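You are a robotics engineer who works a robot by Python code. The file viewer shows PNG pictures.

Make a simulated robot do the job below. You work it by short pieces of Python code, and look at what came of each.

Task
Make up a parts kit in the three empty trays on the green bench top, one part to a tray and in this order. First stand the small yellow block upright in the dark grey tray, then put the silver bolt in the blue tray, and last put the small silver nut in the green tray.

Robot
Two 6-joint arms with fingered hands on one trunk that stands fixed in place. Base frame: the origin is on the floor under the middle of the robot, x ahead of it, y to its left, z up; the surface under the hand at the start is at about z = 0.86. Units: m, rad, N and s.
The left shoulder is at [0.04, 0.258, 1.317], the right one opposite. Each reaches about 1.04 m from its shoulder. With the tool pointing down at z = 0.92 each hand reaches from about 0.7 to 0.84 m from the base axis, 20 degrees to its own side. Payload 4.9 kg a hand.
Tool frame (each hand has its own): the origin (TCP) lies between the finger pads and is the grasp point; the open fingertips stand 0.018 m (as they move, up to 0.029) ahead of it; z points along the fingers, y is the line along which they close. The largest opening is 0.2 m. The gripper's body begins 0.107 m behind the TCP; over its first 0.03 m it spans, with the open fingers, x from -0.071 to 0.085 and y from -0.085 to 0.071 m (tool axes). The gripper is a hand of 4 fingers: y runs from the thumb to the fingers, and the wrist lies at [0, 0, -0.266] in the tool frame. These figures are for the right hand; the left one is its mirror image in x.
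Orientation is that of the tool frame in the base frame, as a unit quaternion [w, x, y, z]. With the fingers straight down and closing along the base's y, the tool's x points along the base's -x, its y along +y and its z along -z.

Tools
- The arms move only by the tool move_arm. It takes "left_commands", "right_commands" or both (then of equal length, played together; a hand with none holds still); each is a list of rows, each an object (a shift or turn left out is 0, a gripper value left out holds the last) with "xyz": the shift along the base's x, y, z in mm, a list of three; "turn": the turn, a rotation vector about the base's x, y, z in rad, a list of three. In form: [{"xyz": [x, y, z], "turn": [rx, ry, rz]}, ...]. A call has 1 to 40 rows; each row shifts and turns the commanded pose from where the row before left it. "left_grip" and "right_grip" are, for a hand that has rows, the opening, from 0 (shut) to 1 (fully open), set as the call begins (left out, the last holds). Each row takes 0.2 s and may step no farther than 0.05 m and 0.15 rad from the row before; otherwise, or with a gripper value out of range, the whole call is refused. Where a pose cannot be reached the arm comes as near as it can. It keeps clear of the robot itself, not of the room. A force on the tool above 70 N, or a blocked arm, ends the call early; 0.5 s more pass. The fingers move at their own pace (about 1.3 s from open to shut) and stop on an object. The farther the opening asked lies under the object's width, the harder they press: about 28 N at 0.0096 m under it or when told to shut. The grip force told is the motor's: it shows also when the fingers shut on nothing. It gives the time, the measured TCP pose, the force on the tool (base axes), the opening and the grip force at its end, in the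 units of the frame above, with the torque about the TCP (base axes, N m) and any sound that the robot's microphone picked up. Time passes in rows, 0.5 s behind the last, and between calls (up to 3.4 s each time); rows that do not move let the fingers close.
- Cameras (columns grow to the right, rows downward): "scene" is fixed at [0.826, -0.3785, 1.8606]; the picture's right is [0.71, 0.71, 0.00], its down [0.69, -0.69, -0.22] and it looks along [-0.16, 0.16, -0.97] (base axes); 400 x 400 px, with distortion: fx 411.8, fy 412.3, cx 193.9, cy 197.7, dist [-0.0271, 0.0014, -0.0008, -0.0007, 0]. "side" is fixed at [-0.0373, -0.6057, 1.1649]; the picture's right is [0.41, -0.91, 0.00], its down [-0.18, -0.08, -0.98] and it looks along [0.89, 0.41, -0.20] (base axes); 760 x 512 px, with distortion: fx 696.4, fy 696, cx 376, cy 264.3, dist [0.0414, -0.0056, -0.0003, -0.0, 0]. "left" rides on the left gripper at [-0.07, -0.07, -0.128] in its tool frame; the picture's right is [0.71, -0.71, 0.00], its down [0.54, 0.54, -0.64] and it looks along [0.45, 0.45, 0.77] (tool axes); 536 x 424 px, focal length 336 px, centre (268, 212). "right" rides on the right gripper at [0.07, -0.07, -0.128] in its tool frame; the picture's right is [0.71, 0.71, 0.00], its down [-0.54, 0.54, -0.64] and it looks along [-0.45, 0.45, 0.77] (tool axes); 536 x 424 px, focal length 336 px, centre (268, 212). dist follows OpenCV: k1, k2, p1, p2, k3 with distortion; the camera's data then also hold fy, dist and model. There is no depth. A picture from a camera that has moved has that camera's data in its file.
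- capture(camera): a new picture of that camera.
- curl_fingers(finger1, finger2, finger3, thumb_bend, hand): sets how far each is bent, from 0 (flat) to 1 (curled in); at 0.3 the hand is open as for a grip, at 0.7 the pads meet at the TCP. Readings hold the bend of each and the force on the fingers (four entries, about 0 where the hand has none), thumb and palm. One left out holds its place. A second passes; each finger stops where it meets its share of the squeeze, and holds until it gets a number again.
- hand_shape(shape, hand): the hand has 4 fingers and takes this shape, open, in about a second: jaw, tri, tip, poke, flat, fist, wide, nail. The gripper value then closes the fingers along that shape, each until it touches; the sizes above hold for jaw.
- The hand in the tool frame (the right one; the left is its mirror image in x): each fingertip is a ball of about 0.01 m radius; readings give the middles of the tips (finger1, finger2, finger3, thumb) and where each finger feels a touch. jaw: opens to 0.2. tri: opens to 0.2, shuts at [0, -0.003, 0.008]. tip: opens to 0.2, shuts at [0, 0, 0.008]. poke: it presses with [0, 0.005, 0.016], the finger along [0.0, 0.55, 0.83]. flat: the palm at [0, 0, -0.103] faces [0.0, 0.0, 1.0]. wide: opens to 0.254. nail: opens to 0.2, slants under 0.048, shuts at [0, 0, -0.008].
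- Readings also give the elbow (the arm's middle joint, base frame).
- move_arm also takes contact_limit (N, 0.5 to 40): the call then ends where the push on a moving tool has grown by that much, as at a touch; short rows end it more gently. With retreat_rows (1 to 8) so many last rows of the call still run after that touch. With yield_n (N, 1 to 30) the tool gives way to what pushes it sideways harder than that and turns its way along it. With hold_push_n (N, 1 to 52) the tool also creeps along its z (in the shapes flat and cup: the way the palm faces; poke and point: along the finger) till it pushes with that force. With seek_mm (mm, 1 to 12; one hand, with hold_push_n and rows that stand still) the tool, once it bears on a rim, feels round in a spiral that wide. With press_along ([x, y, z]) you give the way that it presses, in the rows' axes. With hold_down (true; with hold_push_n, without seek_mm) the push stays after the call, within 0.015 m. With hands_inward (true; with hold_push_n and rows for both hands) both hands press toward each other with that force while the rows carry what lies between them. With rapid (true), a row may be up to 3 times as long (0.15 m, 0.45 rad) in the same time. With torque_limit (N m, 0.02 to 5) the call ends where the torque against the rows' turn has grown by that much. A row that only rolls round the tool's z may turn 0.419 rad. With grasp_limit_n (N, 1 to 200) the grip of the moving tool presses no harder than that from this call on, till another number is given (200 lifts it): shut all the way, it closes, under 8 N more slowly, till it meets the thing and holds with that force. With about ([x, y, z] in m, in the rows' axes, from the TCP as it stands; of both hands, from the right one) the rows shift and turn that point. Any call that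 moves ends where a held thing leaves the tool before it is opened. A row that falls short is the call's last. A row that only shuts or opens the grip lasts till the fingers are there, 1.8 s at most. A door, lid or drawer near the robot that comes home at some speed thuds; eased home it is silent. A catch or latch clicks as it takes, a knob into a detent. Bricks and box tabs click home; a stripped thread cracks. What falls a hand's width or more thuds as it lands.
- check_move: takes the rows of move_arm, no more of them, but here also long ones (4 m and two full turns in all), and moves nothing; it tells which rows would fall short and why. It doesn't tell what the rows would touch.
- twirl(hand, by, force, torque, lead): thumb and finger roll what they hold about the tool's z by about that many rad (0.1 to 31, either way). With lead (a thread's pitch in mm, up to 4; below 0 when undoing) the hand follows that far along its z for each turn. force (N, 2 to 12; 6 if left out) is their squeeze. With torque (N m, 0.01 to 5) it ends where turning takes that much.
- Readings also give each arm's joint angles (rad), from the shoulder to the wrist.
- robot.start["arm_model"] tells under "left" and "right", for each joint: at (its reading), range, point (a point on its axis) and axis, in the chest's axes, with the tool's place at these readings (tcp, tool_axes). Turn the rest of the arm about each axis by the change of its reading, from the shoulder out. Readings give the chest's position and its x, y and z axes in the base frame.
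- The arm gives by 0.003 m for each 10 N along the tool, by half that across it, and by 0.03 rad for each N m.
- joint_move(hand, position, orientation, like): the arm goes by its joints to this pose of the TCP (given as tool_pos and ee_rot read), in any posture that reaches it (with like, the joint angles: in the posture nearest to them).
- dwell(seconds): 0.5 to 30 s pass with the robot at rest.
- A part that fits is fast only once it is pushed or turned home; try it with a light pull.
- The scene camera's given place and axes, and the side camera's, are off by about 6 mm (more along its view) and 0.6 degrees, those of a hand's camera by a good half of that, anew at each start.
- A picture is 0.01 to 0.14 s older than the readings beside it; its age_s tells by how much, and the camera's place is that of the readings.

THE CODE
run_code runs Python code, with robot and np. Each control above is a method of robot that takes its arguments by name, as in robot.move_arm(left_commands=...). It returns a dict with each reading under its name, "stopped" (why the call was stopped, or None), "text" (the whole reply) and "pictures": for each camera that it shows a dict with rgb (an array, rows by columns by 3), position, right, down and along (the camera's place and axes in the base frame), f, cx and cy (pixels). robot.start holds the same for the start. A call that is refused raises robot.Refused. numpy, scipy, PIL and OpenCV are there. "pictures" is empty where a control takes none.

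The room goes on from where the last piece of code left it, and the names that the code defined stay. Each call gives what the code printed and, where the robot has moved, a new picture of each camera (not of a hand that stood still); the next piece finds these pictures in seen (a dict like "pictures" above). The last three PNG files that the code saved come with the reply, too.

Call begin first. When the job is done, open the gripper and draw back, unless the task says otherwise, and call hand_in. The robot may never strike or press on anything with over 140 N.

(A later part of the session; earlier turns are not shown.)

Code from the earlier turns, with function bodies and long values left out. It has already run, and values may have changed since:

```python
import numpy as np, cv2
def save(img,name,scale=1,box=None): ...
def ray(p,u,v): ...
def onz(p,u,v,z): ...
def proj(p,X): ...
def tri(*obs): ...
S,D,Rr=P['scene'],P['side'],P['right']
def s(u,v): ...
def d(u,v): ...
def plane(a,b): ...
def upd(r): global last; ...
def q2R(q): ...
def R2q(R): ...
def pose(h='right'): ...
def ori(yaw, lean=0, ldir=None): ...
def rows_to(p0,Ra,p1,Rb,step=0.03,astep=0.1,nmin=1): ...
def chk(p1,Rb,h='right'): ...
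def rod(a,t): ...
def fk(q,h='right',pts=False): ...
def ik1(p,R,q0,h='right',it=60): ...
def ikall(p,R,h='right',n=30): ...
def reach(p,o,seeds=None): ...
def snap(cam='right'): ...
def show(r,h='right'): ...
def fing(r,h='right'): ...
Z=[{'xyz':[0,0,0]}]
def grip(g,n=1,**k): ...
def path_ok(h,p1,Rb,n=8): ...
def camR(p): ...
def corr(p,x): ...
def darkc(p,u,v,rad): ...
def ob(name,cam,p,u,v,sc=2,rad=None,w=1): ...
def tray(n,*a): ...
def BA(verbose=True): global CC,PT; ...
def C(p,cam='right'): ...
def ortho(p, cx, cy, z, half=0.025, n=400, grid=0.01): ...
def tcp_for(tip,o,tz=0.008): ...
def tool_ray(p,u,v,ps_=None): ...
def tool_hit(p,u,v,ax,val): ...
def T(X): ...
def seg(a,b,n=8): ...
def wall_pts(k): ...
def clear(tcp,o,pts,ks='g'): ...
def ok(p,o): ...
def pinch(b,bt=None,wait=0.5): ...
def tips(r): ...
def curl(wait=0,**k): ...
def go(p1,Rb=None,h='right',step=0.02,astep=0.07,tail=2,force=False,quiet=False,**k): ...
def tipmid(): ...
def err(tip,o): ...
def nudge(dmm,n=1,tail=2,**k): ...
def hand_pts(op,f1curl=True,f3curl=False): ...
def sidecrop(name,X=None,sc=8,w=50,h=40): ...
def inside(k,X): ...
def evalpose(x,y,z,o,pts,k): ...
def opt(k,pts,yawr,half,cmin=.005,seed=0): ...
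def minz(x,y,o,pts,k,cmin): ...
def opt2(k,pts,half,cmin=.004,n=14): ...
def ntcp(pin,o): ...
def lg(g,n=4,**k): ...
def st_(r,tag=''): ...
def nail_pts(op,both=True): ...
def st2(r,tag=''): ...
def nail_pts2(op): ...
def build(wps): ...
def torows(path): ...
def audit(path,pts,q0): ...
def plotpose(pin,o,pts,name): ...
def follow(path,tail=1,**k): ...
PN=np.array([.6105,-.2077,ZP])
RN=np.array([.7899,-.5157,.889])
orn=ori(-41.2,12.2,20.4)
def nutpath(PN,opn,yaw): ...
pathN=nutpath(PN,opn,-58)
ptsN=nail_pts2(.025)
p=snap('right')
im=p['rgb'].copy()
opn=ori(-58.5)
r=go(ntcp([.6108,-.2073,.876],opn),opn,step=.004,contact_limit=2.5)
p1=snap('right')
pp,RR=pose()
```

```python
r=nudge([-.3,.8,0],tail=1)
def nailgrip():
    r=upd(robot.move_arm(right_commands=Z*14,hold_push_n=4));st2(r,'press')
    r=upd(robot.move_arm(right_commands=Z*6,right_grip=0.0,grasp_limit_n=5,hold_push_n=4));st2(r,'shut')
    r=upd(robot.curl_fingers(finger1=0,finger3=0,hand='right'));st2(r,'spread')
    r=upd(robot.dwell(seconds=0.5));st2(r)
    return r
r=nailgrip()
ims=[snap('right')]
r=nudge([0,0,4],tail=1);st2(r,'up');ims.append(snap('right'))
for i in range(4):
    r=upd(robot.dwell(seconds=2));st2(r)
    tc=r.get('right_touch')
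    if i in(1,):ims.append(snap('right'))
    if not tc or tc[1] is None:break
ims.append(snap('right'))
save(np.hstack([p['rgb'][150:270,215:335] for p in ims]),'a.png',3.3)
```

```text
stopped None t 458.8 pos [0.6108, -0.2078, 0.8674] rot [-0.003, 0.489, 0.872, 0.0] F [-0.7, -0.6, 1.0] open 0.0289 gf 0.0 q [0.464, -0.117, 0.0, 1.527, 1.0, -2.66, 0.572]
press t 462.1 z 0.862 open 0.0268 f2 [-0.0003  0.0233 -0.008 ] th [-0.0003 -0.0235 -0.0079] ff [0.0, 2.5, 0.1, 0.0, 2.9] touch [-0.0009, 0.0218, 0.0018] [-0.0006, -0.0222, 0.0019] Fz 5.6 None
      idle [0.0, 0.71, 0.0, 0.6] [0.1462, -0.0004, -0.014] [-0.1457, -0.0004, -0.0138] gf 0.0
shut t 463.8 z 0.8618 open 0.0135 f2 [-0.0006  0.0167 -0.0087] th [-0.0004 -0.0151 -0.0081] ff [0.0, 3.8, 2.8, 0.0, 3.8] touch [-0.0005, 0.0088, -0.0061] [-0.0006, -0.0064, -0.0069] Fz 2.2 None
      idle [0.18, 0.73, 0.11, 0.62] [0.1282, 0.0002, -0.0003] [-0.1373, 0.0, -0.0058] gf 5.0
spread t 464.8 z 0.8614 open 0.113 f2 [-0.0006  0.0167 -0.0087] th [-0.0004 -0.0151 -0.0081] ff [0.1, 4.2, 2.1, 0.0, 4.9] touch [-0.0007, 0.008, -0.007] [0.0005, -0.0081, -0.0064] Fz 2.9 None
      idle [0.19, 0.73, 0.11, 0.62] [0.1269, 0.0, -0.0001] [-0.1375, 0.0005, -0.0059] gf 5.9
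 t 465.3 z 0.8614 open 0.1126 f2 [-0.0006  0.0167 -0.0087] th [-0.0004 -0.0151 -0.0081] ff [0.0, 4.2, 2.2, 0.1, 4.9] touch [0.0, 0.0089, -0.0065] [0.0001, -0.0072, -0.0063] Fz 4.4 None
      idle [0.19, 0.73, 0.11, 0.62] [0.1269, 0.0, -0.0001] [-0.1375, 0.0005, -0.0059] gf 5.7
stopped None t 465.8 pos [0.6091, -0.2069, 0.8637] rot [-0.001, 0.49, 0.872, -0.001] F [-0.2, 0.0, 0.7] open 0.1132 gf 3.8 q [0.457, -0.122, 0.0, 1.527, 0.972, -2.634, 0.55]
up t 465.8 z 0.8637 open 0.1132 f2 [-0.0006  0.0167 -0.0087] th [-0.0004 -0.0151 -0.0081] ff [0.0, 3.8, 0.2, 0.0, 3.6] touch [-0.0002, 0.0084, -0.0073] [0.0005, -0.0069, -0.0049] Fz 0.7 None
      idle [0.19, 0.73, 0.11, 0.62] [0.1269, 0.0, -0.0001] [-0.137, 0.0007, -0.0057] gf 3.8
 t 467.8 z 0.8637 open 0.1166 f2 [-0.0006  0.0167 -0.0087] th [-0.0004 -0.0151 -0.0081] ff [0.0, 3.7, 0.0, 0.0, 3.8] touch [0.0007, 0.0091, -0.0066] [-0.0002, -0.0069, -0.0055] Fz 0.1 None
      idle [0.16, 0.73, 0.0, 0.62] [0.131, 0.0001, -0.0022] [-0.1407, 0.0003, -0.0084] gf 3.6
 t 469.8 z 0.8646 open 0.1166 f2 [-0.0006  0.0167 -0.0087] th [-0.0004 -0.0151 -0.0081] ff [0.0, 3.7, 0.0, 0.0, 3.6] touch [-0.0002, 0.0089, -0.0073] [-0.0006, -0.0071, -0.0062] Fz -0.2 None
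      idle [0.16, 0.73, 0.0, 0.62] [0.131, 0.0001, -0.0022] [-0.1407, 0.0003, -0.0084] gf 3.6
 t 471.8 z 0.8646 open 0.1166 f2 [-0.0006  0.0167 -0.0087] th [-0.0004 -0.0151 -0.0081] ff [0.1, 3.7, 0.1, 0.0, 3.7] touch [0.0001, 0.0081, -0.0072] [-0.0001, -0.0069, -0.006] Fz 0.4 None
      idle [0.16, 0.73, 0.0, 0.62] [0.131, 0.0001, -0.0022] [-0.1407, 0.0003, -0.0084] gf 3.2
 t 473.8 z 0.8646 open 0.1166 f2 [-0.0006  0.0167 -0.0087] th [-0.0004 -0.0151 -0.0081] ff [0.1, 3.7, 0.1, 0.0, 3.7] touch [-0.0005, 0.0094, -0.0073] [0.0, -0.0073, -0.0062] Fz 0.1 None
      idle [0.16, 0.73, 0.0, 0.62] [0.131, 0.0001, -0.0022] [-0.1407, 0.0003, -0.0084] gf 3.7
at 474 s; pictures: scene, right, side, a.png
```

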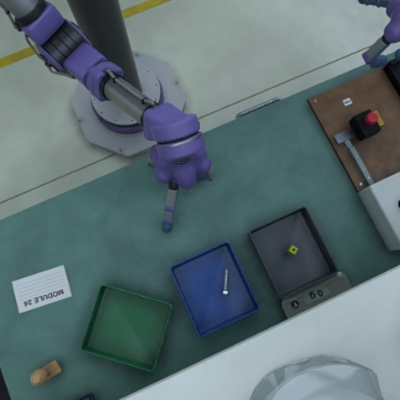

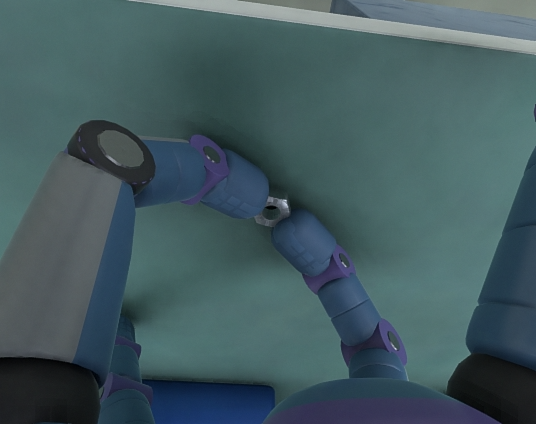

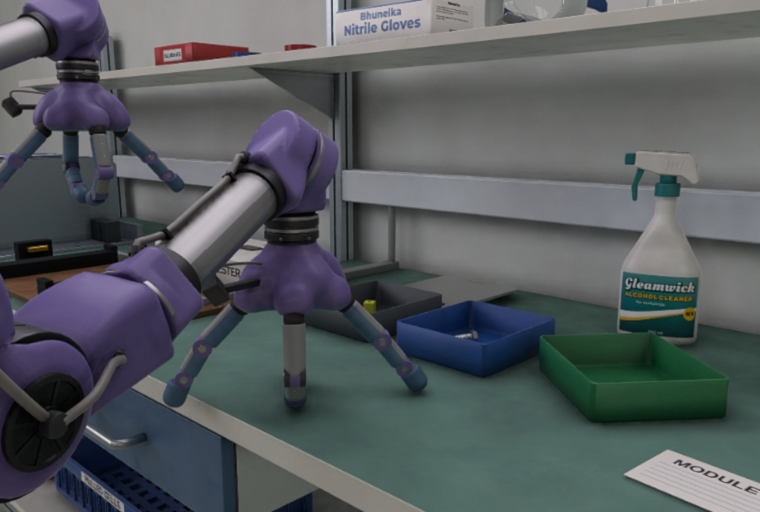

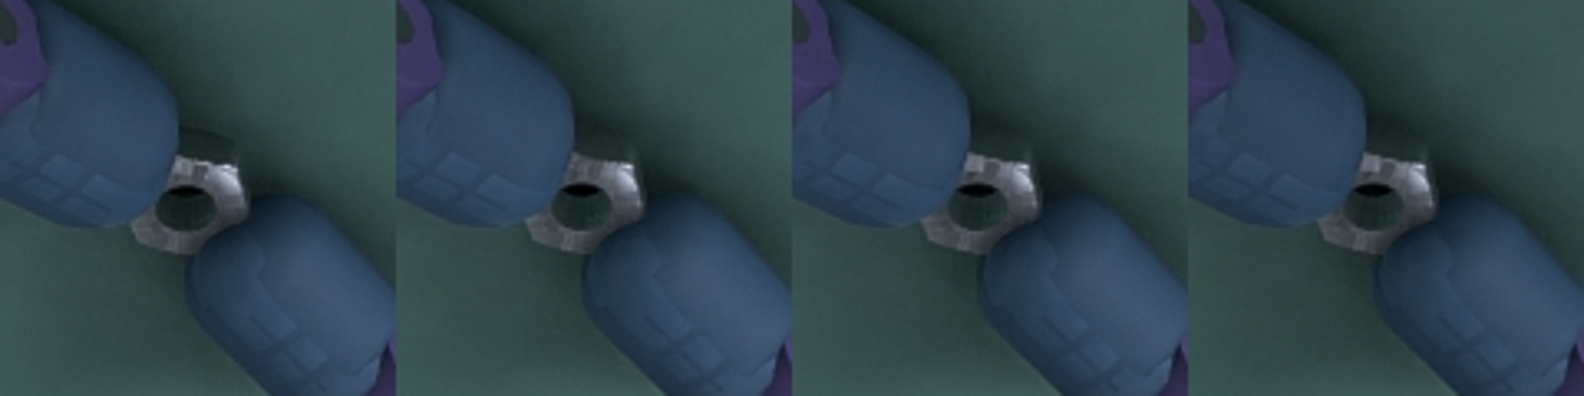

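```python
r=nudge([0,0,-2.5],tail=1);st2(r,'down')
for i in range(2):
    r=upd(robot.curl_fingers(finger1=0,finger3=0,hand='right'))
    r=upd(robot.dwell(seconds=1.5));st2(r)
    if r['right_fingertips'][0][0]>.138:break
tp=np.array(r['right_fingertips'])
extra=np.vstack([ptsN]+[seg([np.sign(tp[i,0])*.055,0,-.108],tp[i],16) for i in(0,2)])
print(evalpose(*RN,orn,extra,'n')[:2])
p=snap('right');save(np.hstack([q['rgb'][150:270,215:335] for q in(ims[0],ims[-1],p)]),'a.png',4)
```

```text
stopped None t 474.3 pos [0.6105, -0.2082, 0.8615] rot [-0.002, 0.49, 0.872, -0.001] F [0.4, 0.1, 1.6] open 0.1166 gf 4.5 q [0.459, -0.117, 0.0, 1.518, 0.969, -2.623, 0.545]
down t 474.3 z 0.8615 open 0.1166 f2 [-0.0006  0.0167 -0.0087] th [-0.0004 -0.0151 -0.0081] ff [0.1, 3.8, 0.7, 0.0, 3.9] touch [0.0003, 0.0092, -0.0068] [0.0001, -0.0066, -0.007] Fz 1.6 None
      idle [0.16, 0.73, 0.0, 0.62] [0.131, 0.0001, -0.0022] [-0.1407, 0.0003, -0.0084] gf 4.5
 t 476.7 z 0.8613 open 0.1195 f2 [-0.0006  0.0167 -0.0087] th [-0.0004 -0.0151 -0.0081] ff [0.0, 4.0, 0.0, 0.0, 4.3] touch [0.0009, 0.0097, -0.0066] [-0.0004, -0.0078, -0.0062] Fz 0.3 None
      idle [0.14, 0.73, 0.0, 0.62] [0.1342, -0.0004, -0.0056] [-0.1417, -0.0006, -0.0097] gf 3.8
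 t 479.1 z 0.8613 open 0.1254 f2 [-0.0006  0.0167 -0.0087] th [-0.0004 -0.0151 -0.0081] ff [0.1, 3.9, 0.0, 0.1, 4.3] touch [0.0005, 0.0088, -0.0067] [0.0003, -0.0081, -0.0053] Fz 1.1 None
      idle [0.03, 0.73, 0.0, 0.62] [0.14, 0.0005, -0.0103] [-0.144, 0.0003, -0.0116] gf 3.9
(np.float64(0.007030827322740614), np.float64(0.003768964836028019))
at 479 s; pictures: scene, right, side, a.png
```

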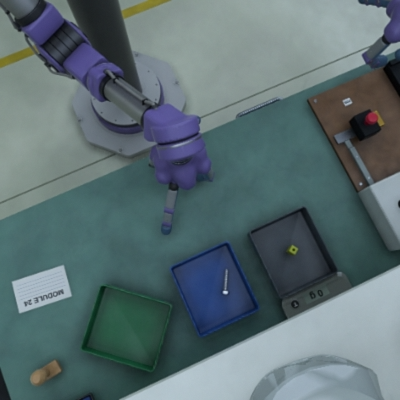

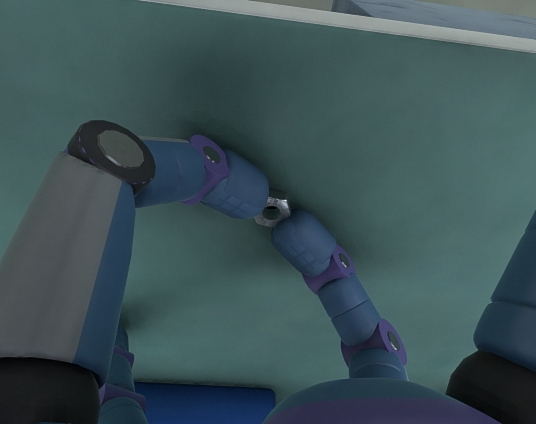

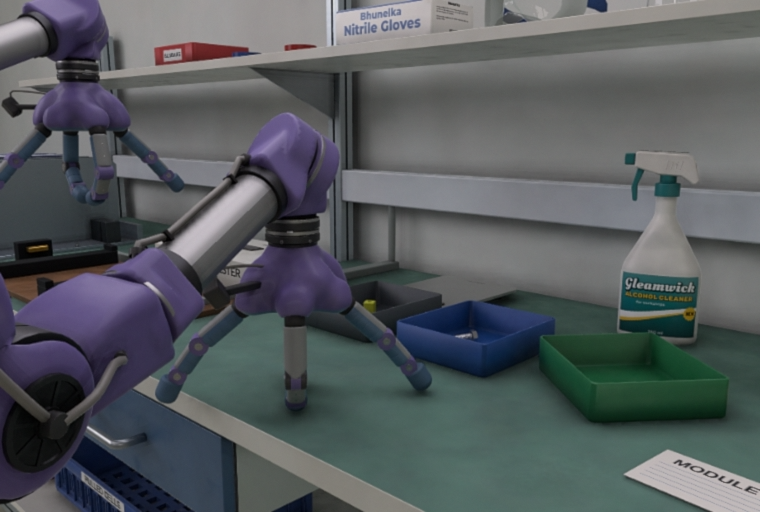

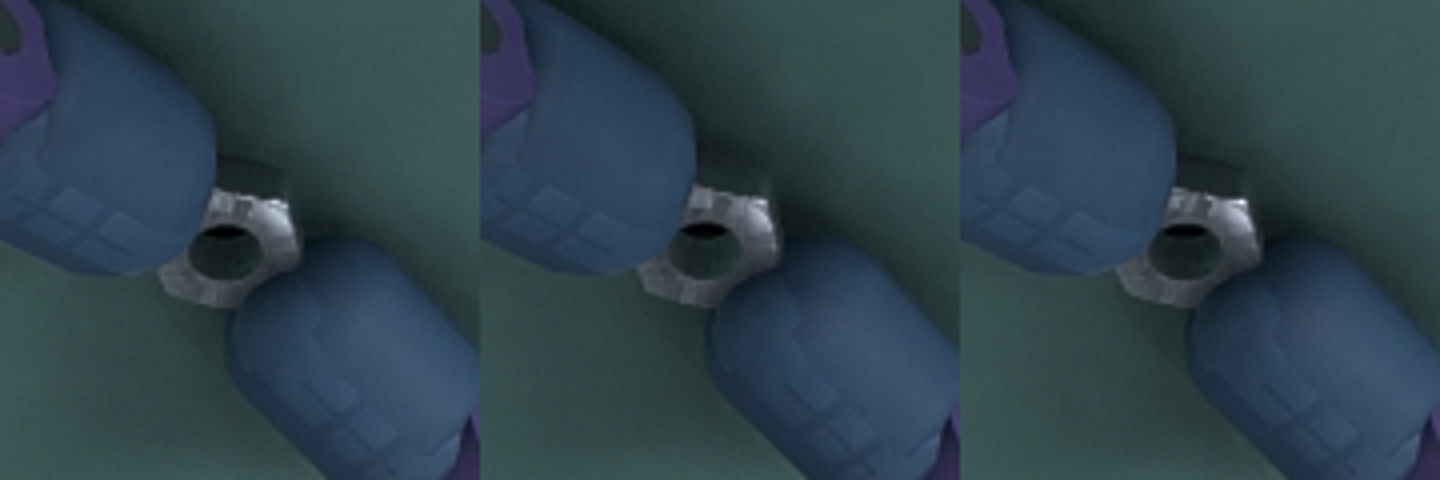

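```python
rows=torows([pose()]+pathN[1:])
t=robot.check_move(right_commands=rows)['text'];assert 'every row is in reach' in t,t
r=upd(robot.move_arm(right_commands=rows));st2(r,'carried');show(r)
ims=[snap('right')]
if not r['stopped']:
    r=upd(robot.move_arm(right_commands=Z*3,right_grip=.125));st2(r,'released');print([l for l in r['text'].split('\n') if 'sound' in l or 'heard' in l])
    ims.append(snap('right'))
save(np.hstack([p['rgb'][110:290,170:370] for p in ims]),'a.png',3.5)
```

```text
carried t 482.6 z 0.8795 open 0.1257 f2 [-0.0006  0.0167 -0.0087] th [-0.0004 -0.0151 -0.0081] ff [0.0, 3.2, 0.0, 0.1, 3.3] touch [0.0, 0.009, -0.0068] [0.0, -0.0072, -0.0064] Fz 0.0 None
      idle [0.03, 0.73, 0.0, 0.62] [0.14, 0.0005, -0.0103] [-0.144, 0.0003, -0.0116] gf 3.2
stopped None t 482.6 pos [0.7909, -0.5155, 0.8795] rot [0.079, 0.35, 0.931, 0.07] F [0.2, 0.3, 0.0] open 0.1257 gf 3.2 q [1.131, 0.372, 0.0, 0.349, 0.777, -1.609, -0.74]
released t 484.2 z 0.8792 open 0.0248 f2 [-0.0001  0.0219 -0.0073] th [ 0.0001 -0.0221 -0.009 ] ff [0.0, 0.0, 0.1, 0.0, 0.1] touch None None Fz -0.2 None
      idle [0.0, 0.71, 0.0, 0.6] [0.1461, 0.0002, -0.0128] [-0.1461, -0.0005, -0.0139] gf 0.1
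[]
at 484 s; pictures: scene, right, side, a.png
```

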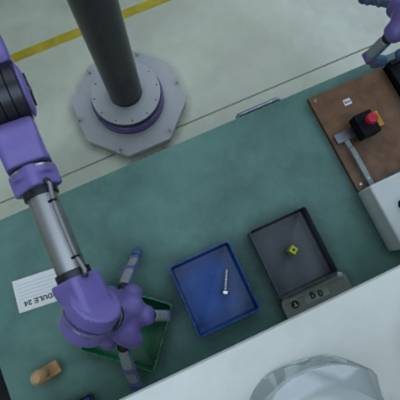

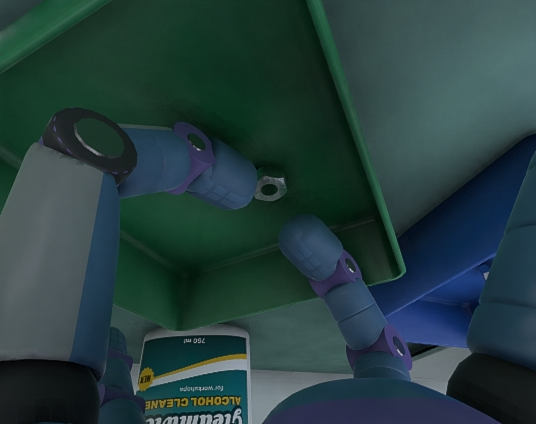

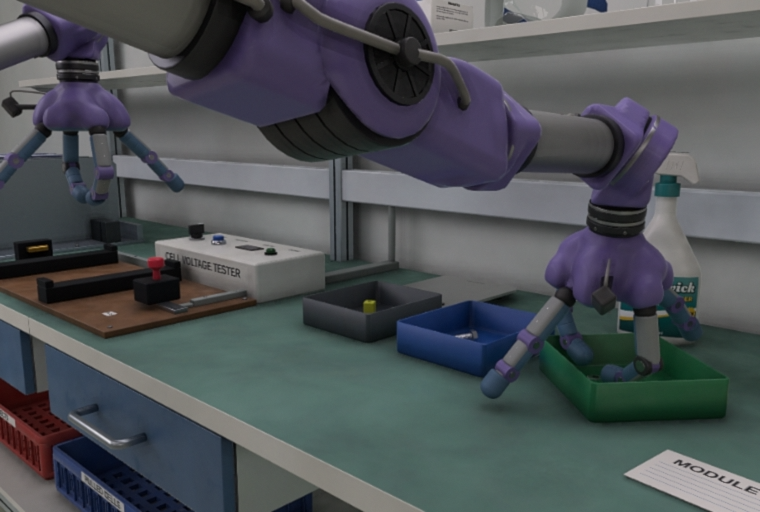

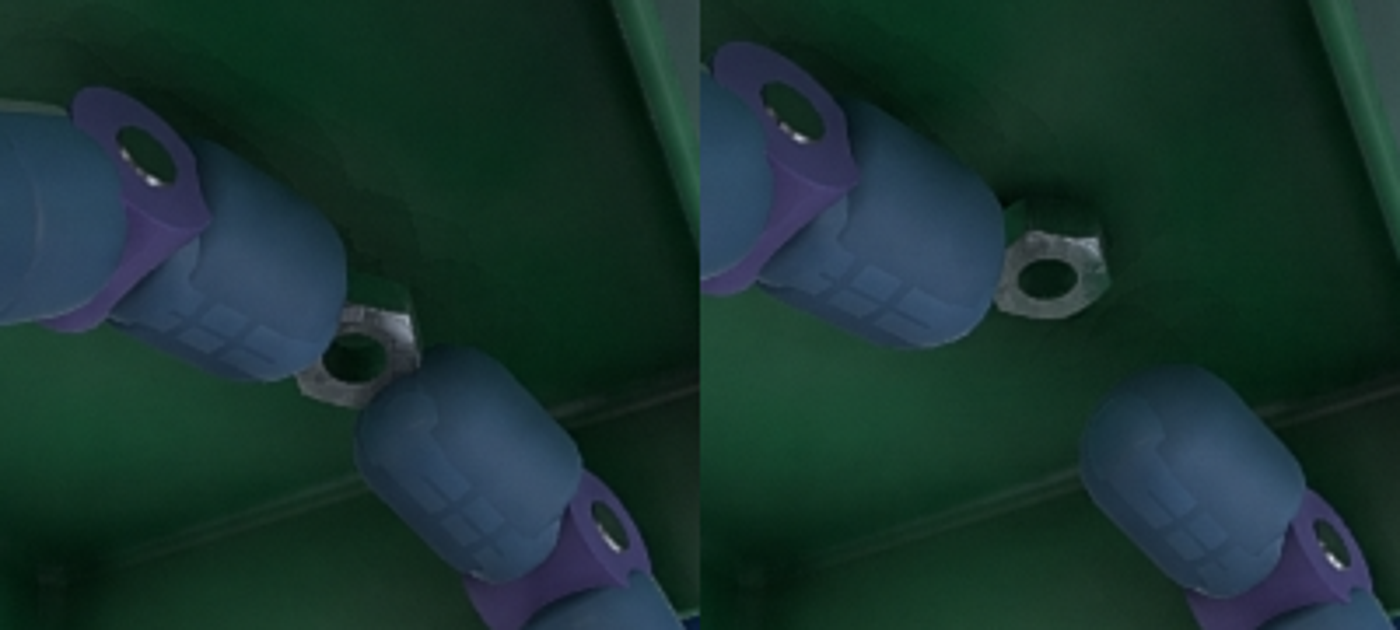

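```python
r=nudge([0,0,20],n=4,tail=0);r=nudge([-6,2,45],n=3,tail=0)
r=go([.72,-.46,1.02],ori(-30,16,0),step=.02)
r=go([.68,-.42,1.08],ori(-40,24,-12),step=.02)
r=upd(robot.hand_shape(shape='jaw',hand='right'));r=upd(robot.hand_shape(shape='jaw',hand='left'))
r=upd(robot.move_arm(right_commands=Z*3,left_commands=Z*3,right_grip=1.0,left_grip=1.0));r=upd(robot.dwell(seconds=3));fing(r);fing(r,'left');show(r)
sc_=snap('scene');pr=snap('right');pl=snap('left')
save(np.hstack([S['rgb'],sc_['rgb']]),'a.png',2)
save(pr['rgb'],'b.png',2)
save(pl['rgb'],'c.png',4,(150,230,380,424))
```

```text
stopped None t 485.3 pos [0.7906, -0.5134, 0.9] rot [0.079, 0.351, 0.93, 0.069] F [-0.1, 0.4, -0.5] open 0.0248 gf 0.0 q [1.105, 0.379, 0.0, 0.443, 0.819, -1.696, -0.684]
stopped None t 486.4 pos [0.7843, -0.5123, 0.9452] rot [0.079, 0.35, 0.931, 0.069] F [-0.8, 0.3, -0.9] open 0.0251 gf 0.1 q [1.052, 0.394, 0.0, 0.646, 0.934, -1.897, -0.548]
stopped None t 488.1 pos [0.7197, -0.4586, 1.0205] rot [0.139, 0.256, 0.956, 0.038] F [0.3, -0.3, -0.9] open 0.0251 gf 0.1 q [0.744, 0.429, 0.0, 1.374, 1.265, -2.335, -0.267]
stopped None t 489.6 pos [0.6805, -0.4208, 1.0796] rot [0.203, 0.334, 0.92, 0.03] F [0.9, -0.2, 0.2] open 0.0251 gf 0.1 q [0.648, 0.419, 0.0, 1.717, 1.368, -2.543, 0.159]
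jaw open 0.1998 bend [0.3, 0.3, 0.3, 0.3] tips [[0.1106, 0.0002, 0.008], [-0.0002, 0.1089, 0.008], [-0.1106, -0.0005, 0.0075], [-0.0003, -0.1099, 0.0075]] ff [0.1, 0.0, 0.1, 0.0, 0.0, 0.0] gf 0.0
jaw open 0.1985 bend [0.3, 0.3, 0.3, 0.31] tips [[-0.1099, -0.0005, 0.008], [-0.0005, 0.1081, 0.0081], [0.1096, 0.0007, 0.0079], [0.0002, -0.1103, 0.0082]] ff [0.0, 0.1, 0.0, 0.1, 0.0, 0.1] gf 0.0
stopped None t 495.2 pos [0.6806, -0.4211, 1.0797] rot [0.201, 0.334, 0.921, 0.03] F [-0.2, 0.5, 0.3] open 0.1998 gf 0.0 q [0.649, 0.419, 0.0, 1.714, 1.37, -2.545, 0.159]
at 495 s; pictures: scene, right, left, side, a.png, b.png, c.png
```

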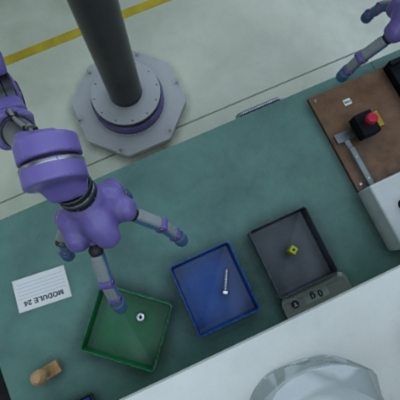

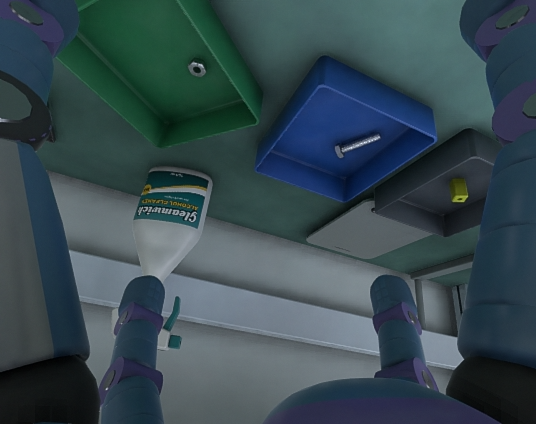

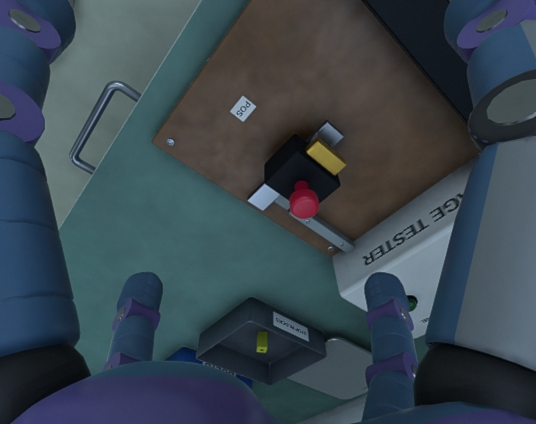

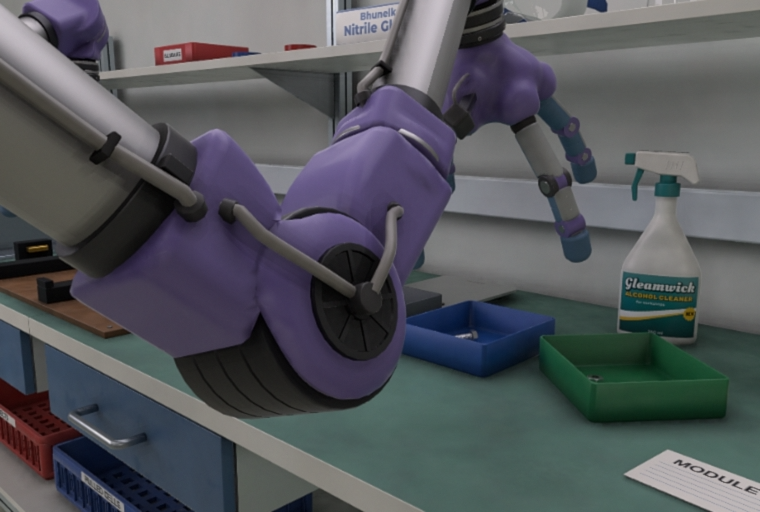

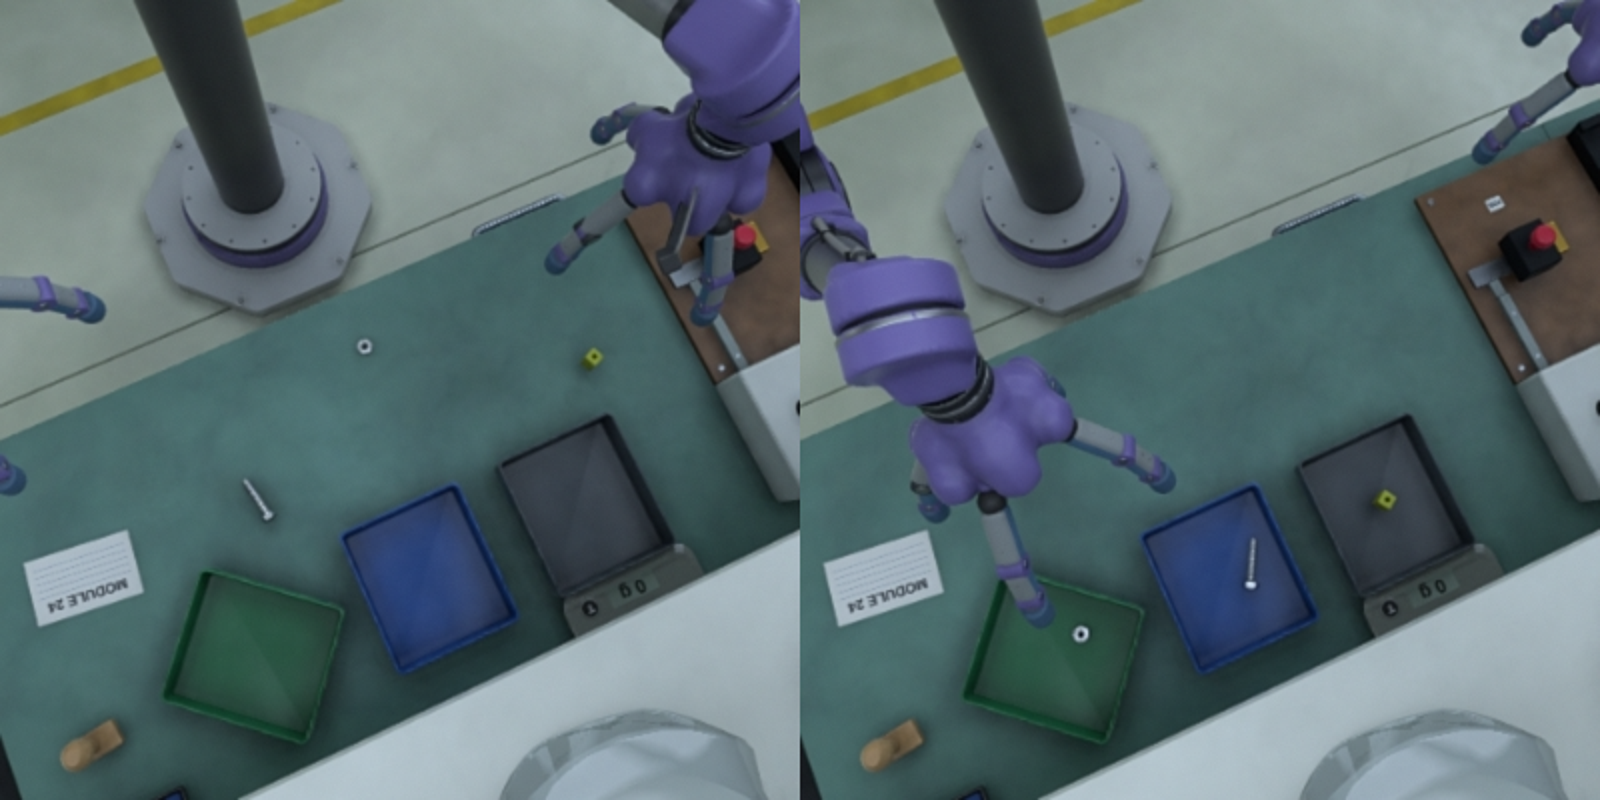

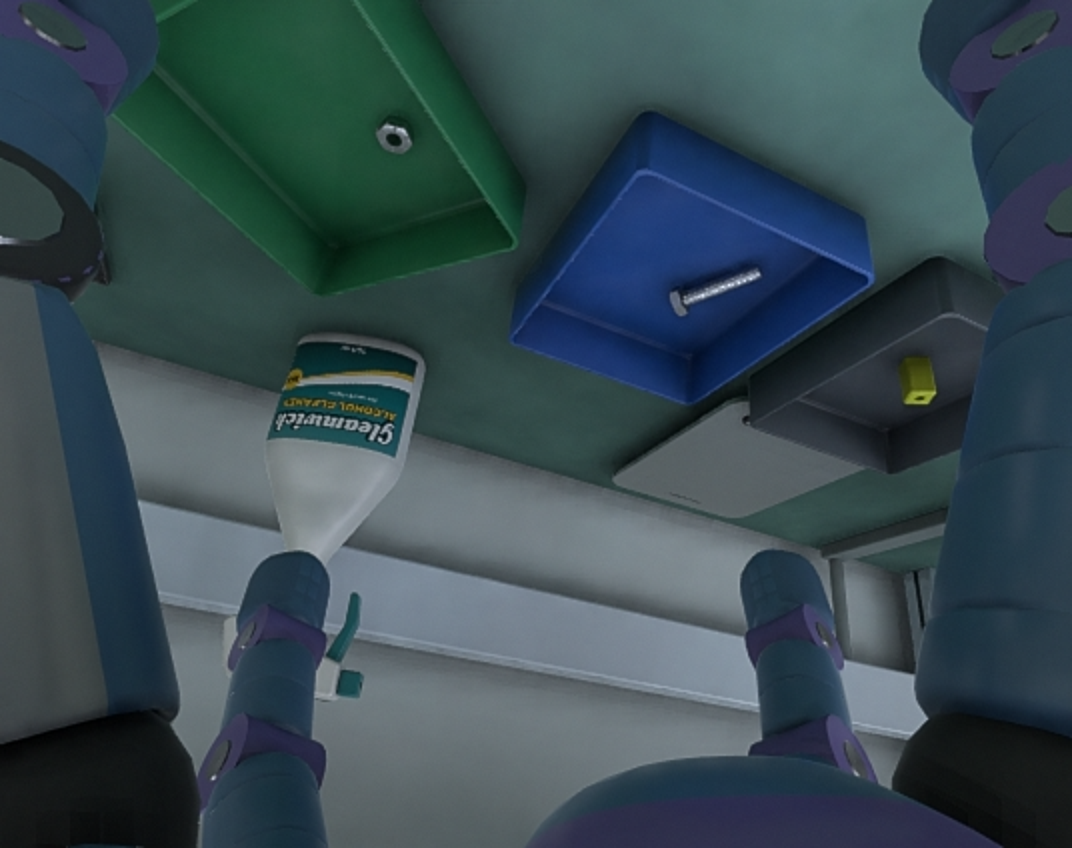

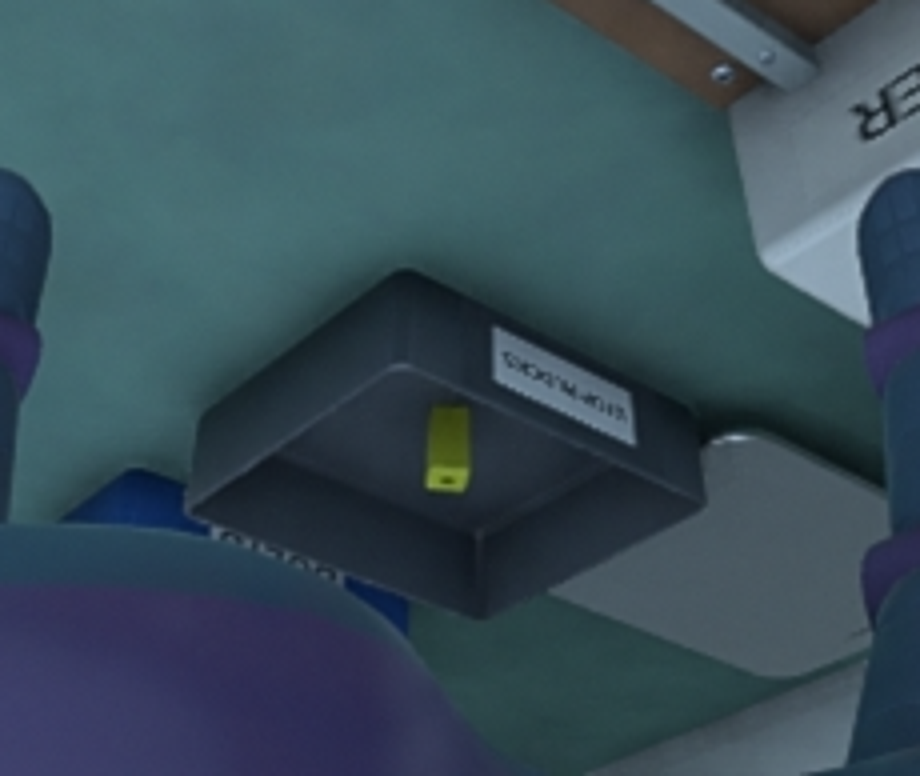

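Request:
hand_in()

```text
Handed in.
```

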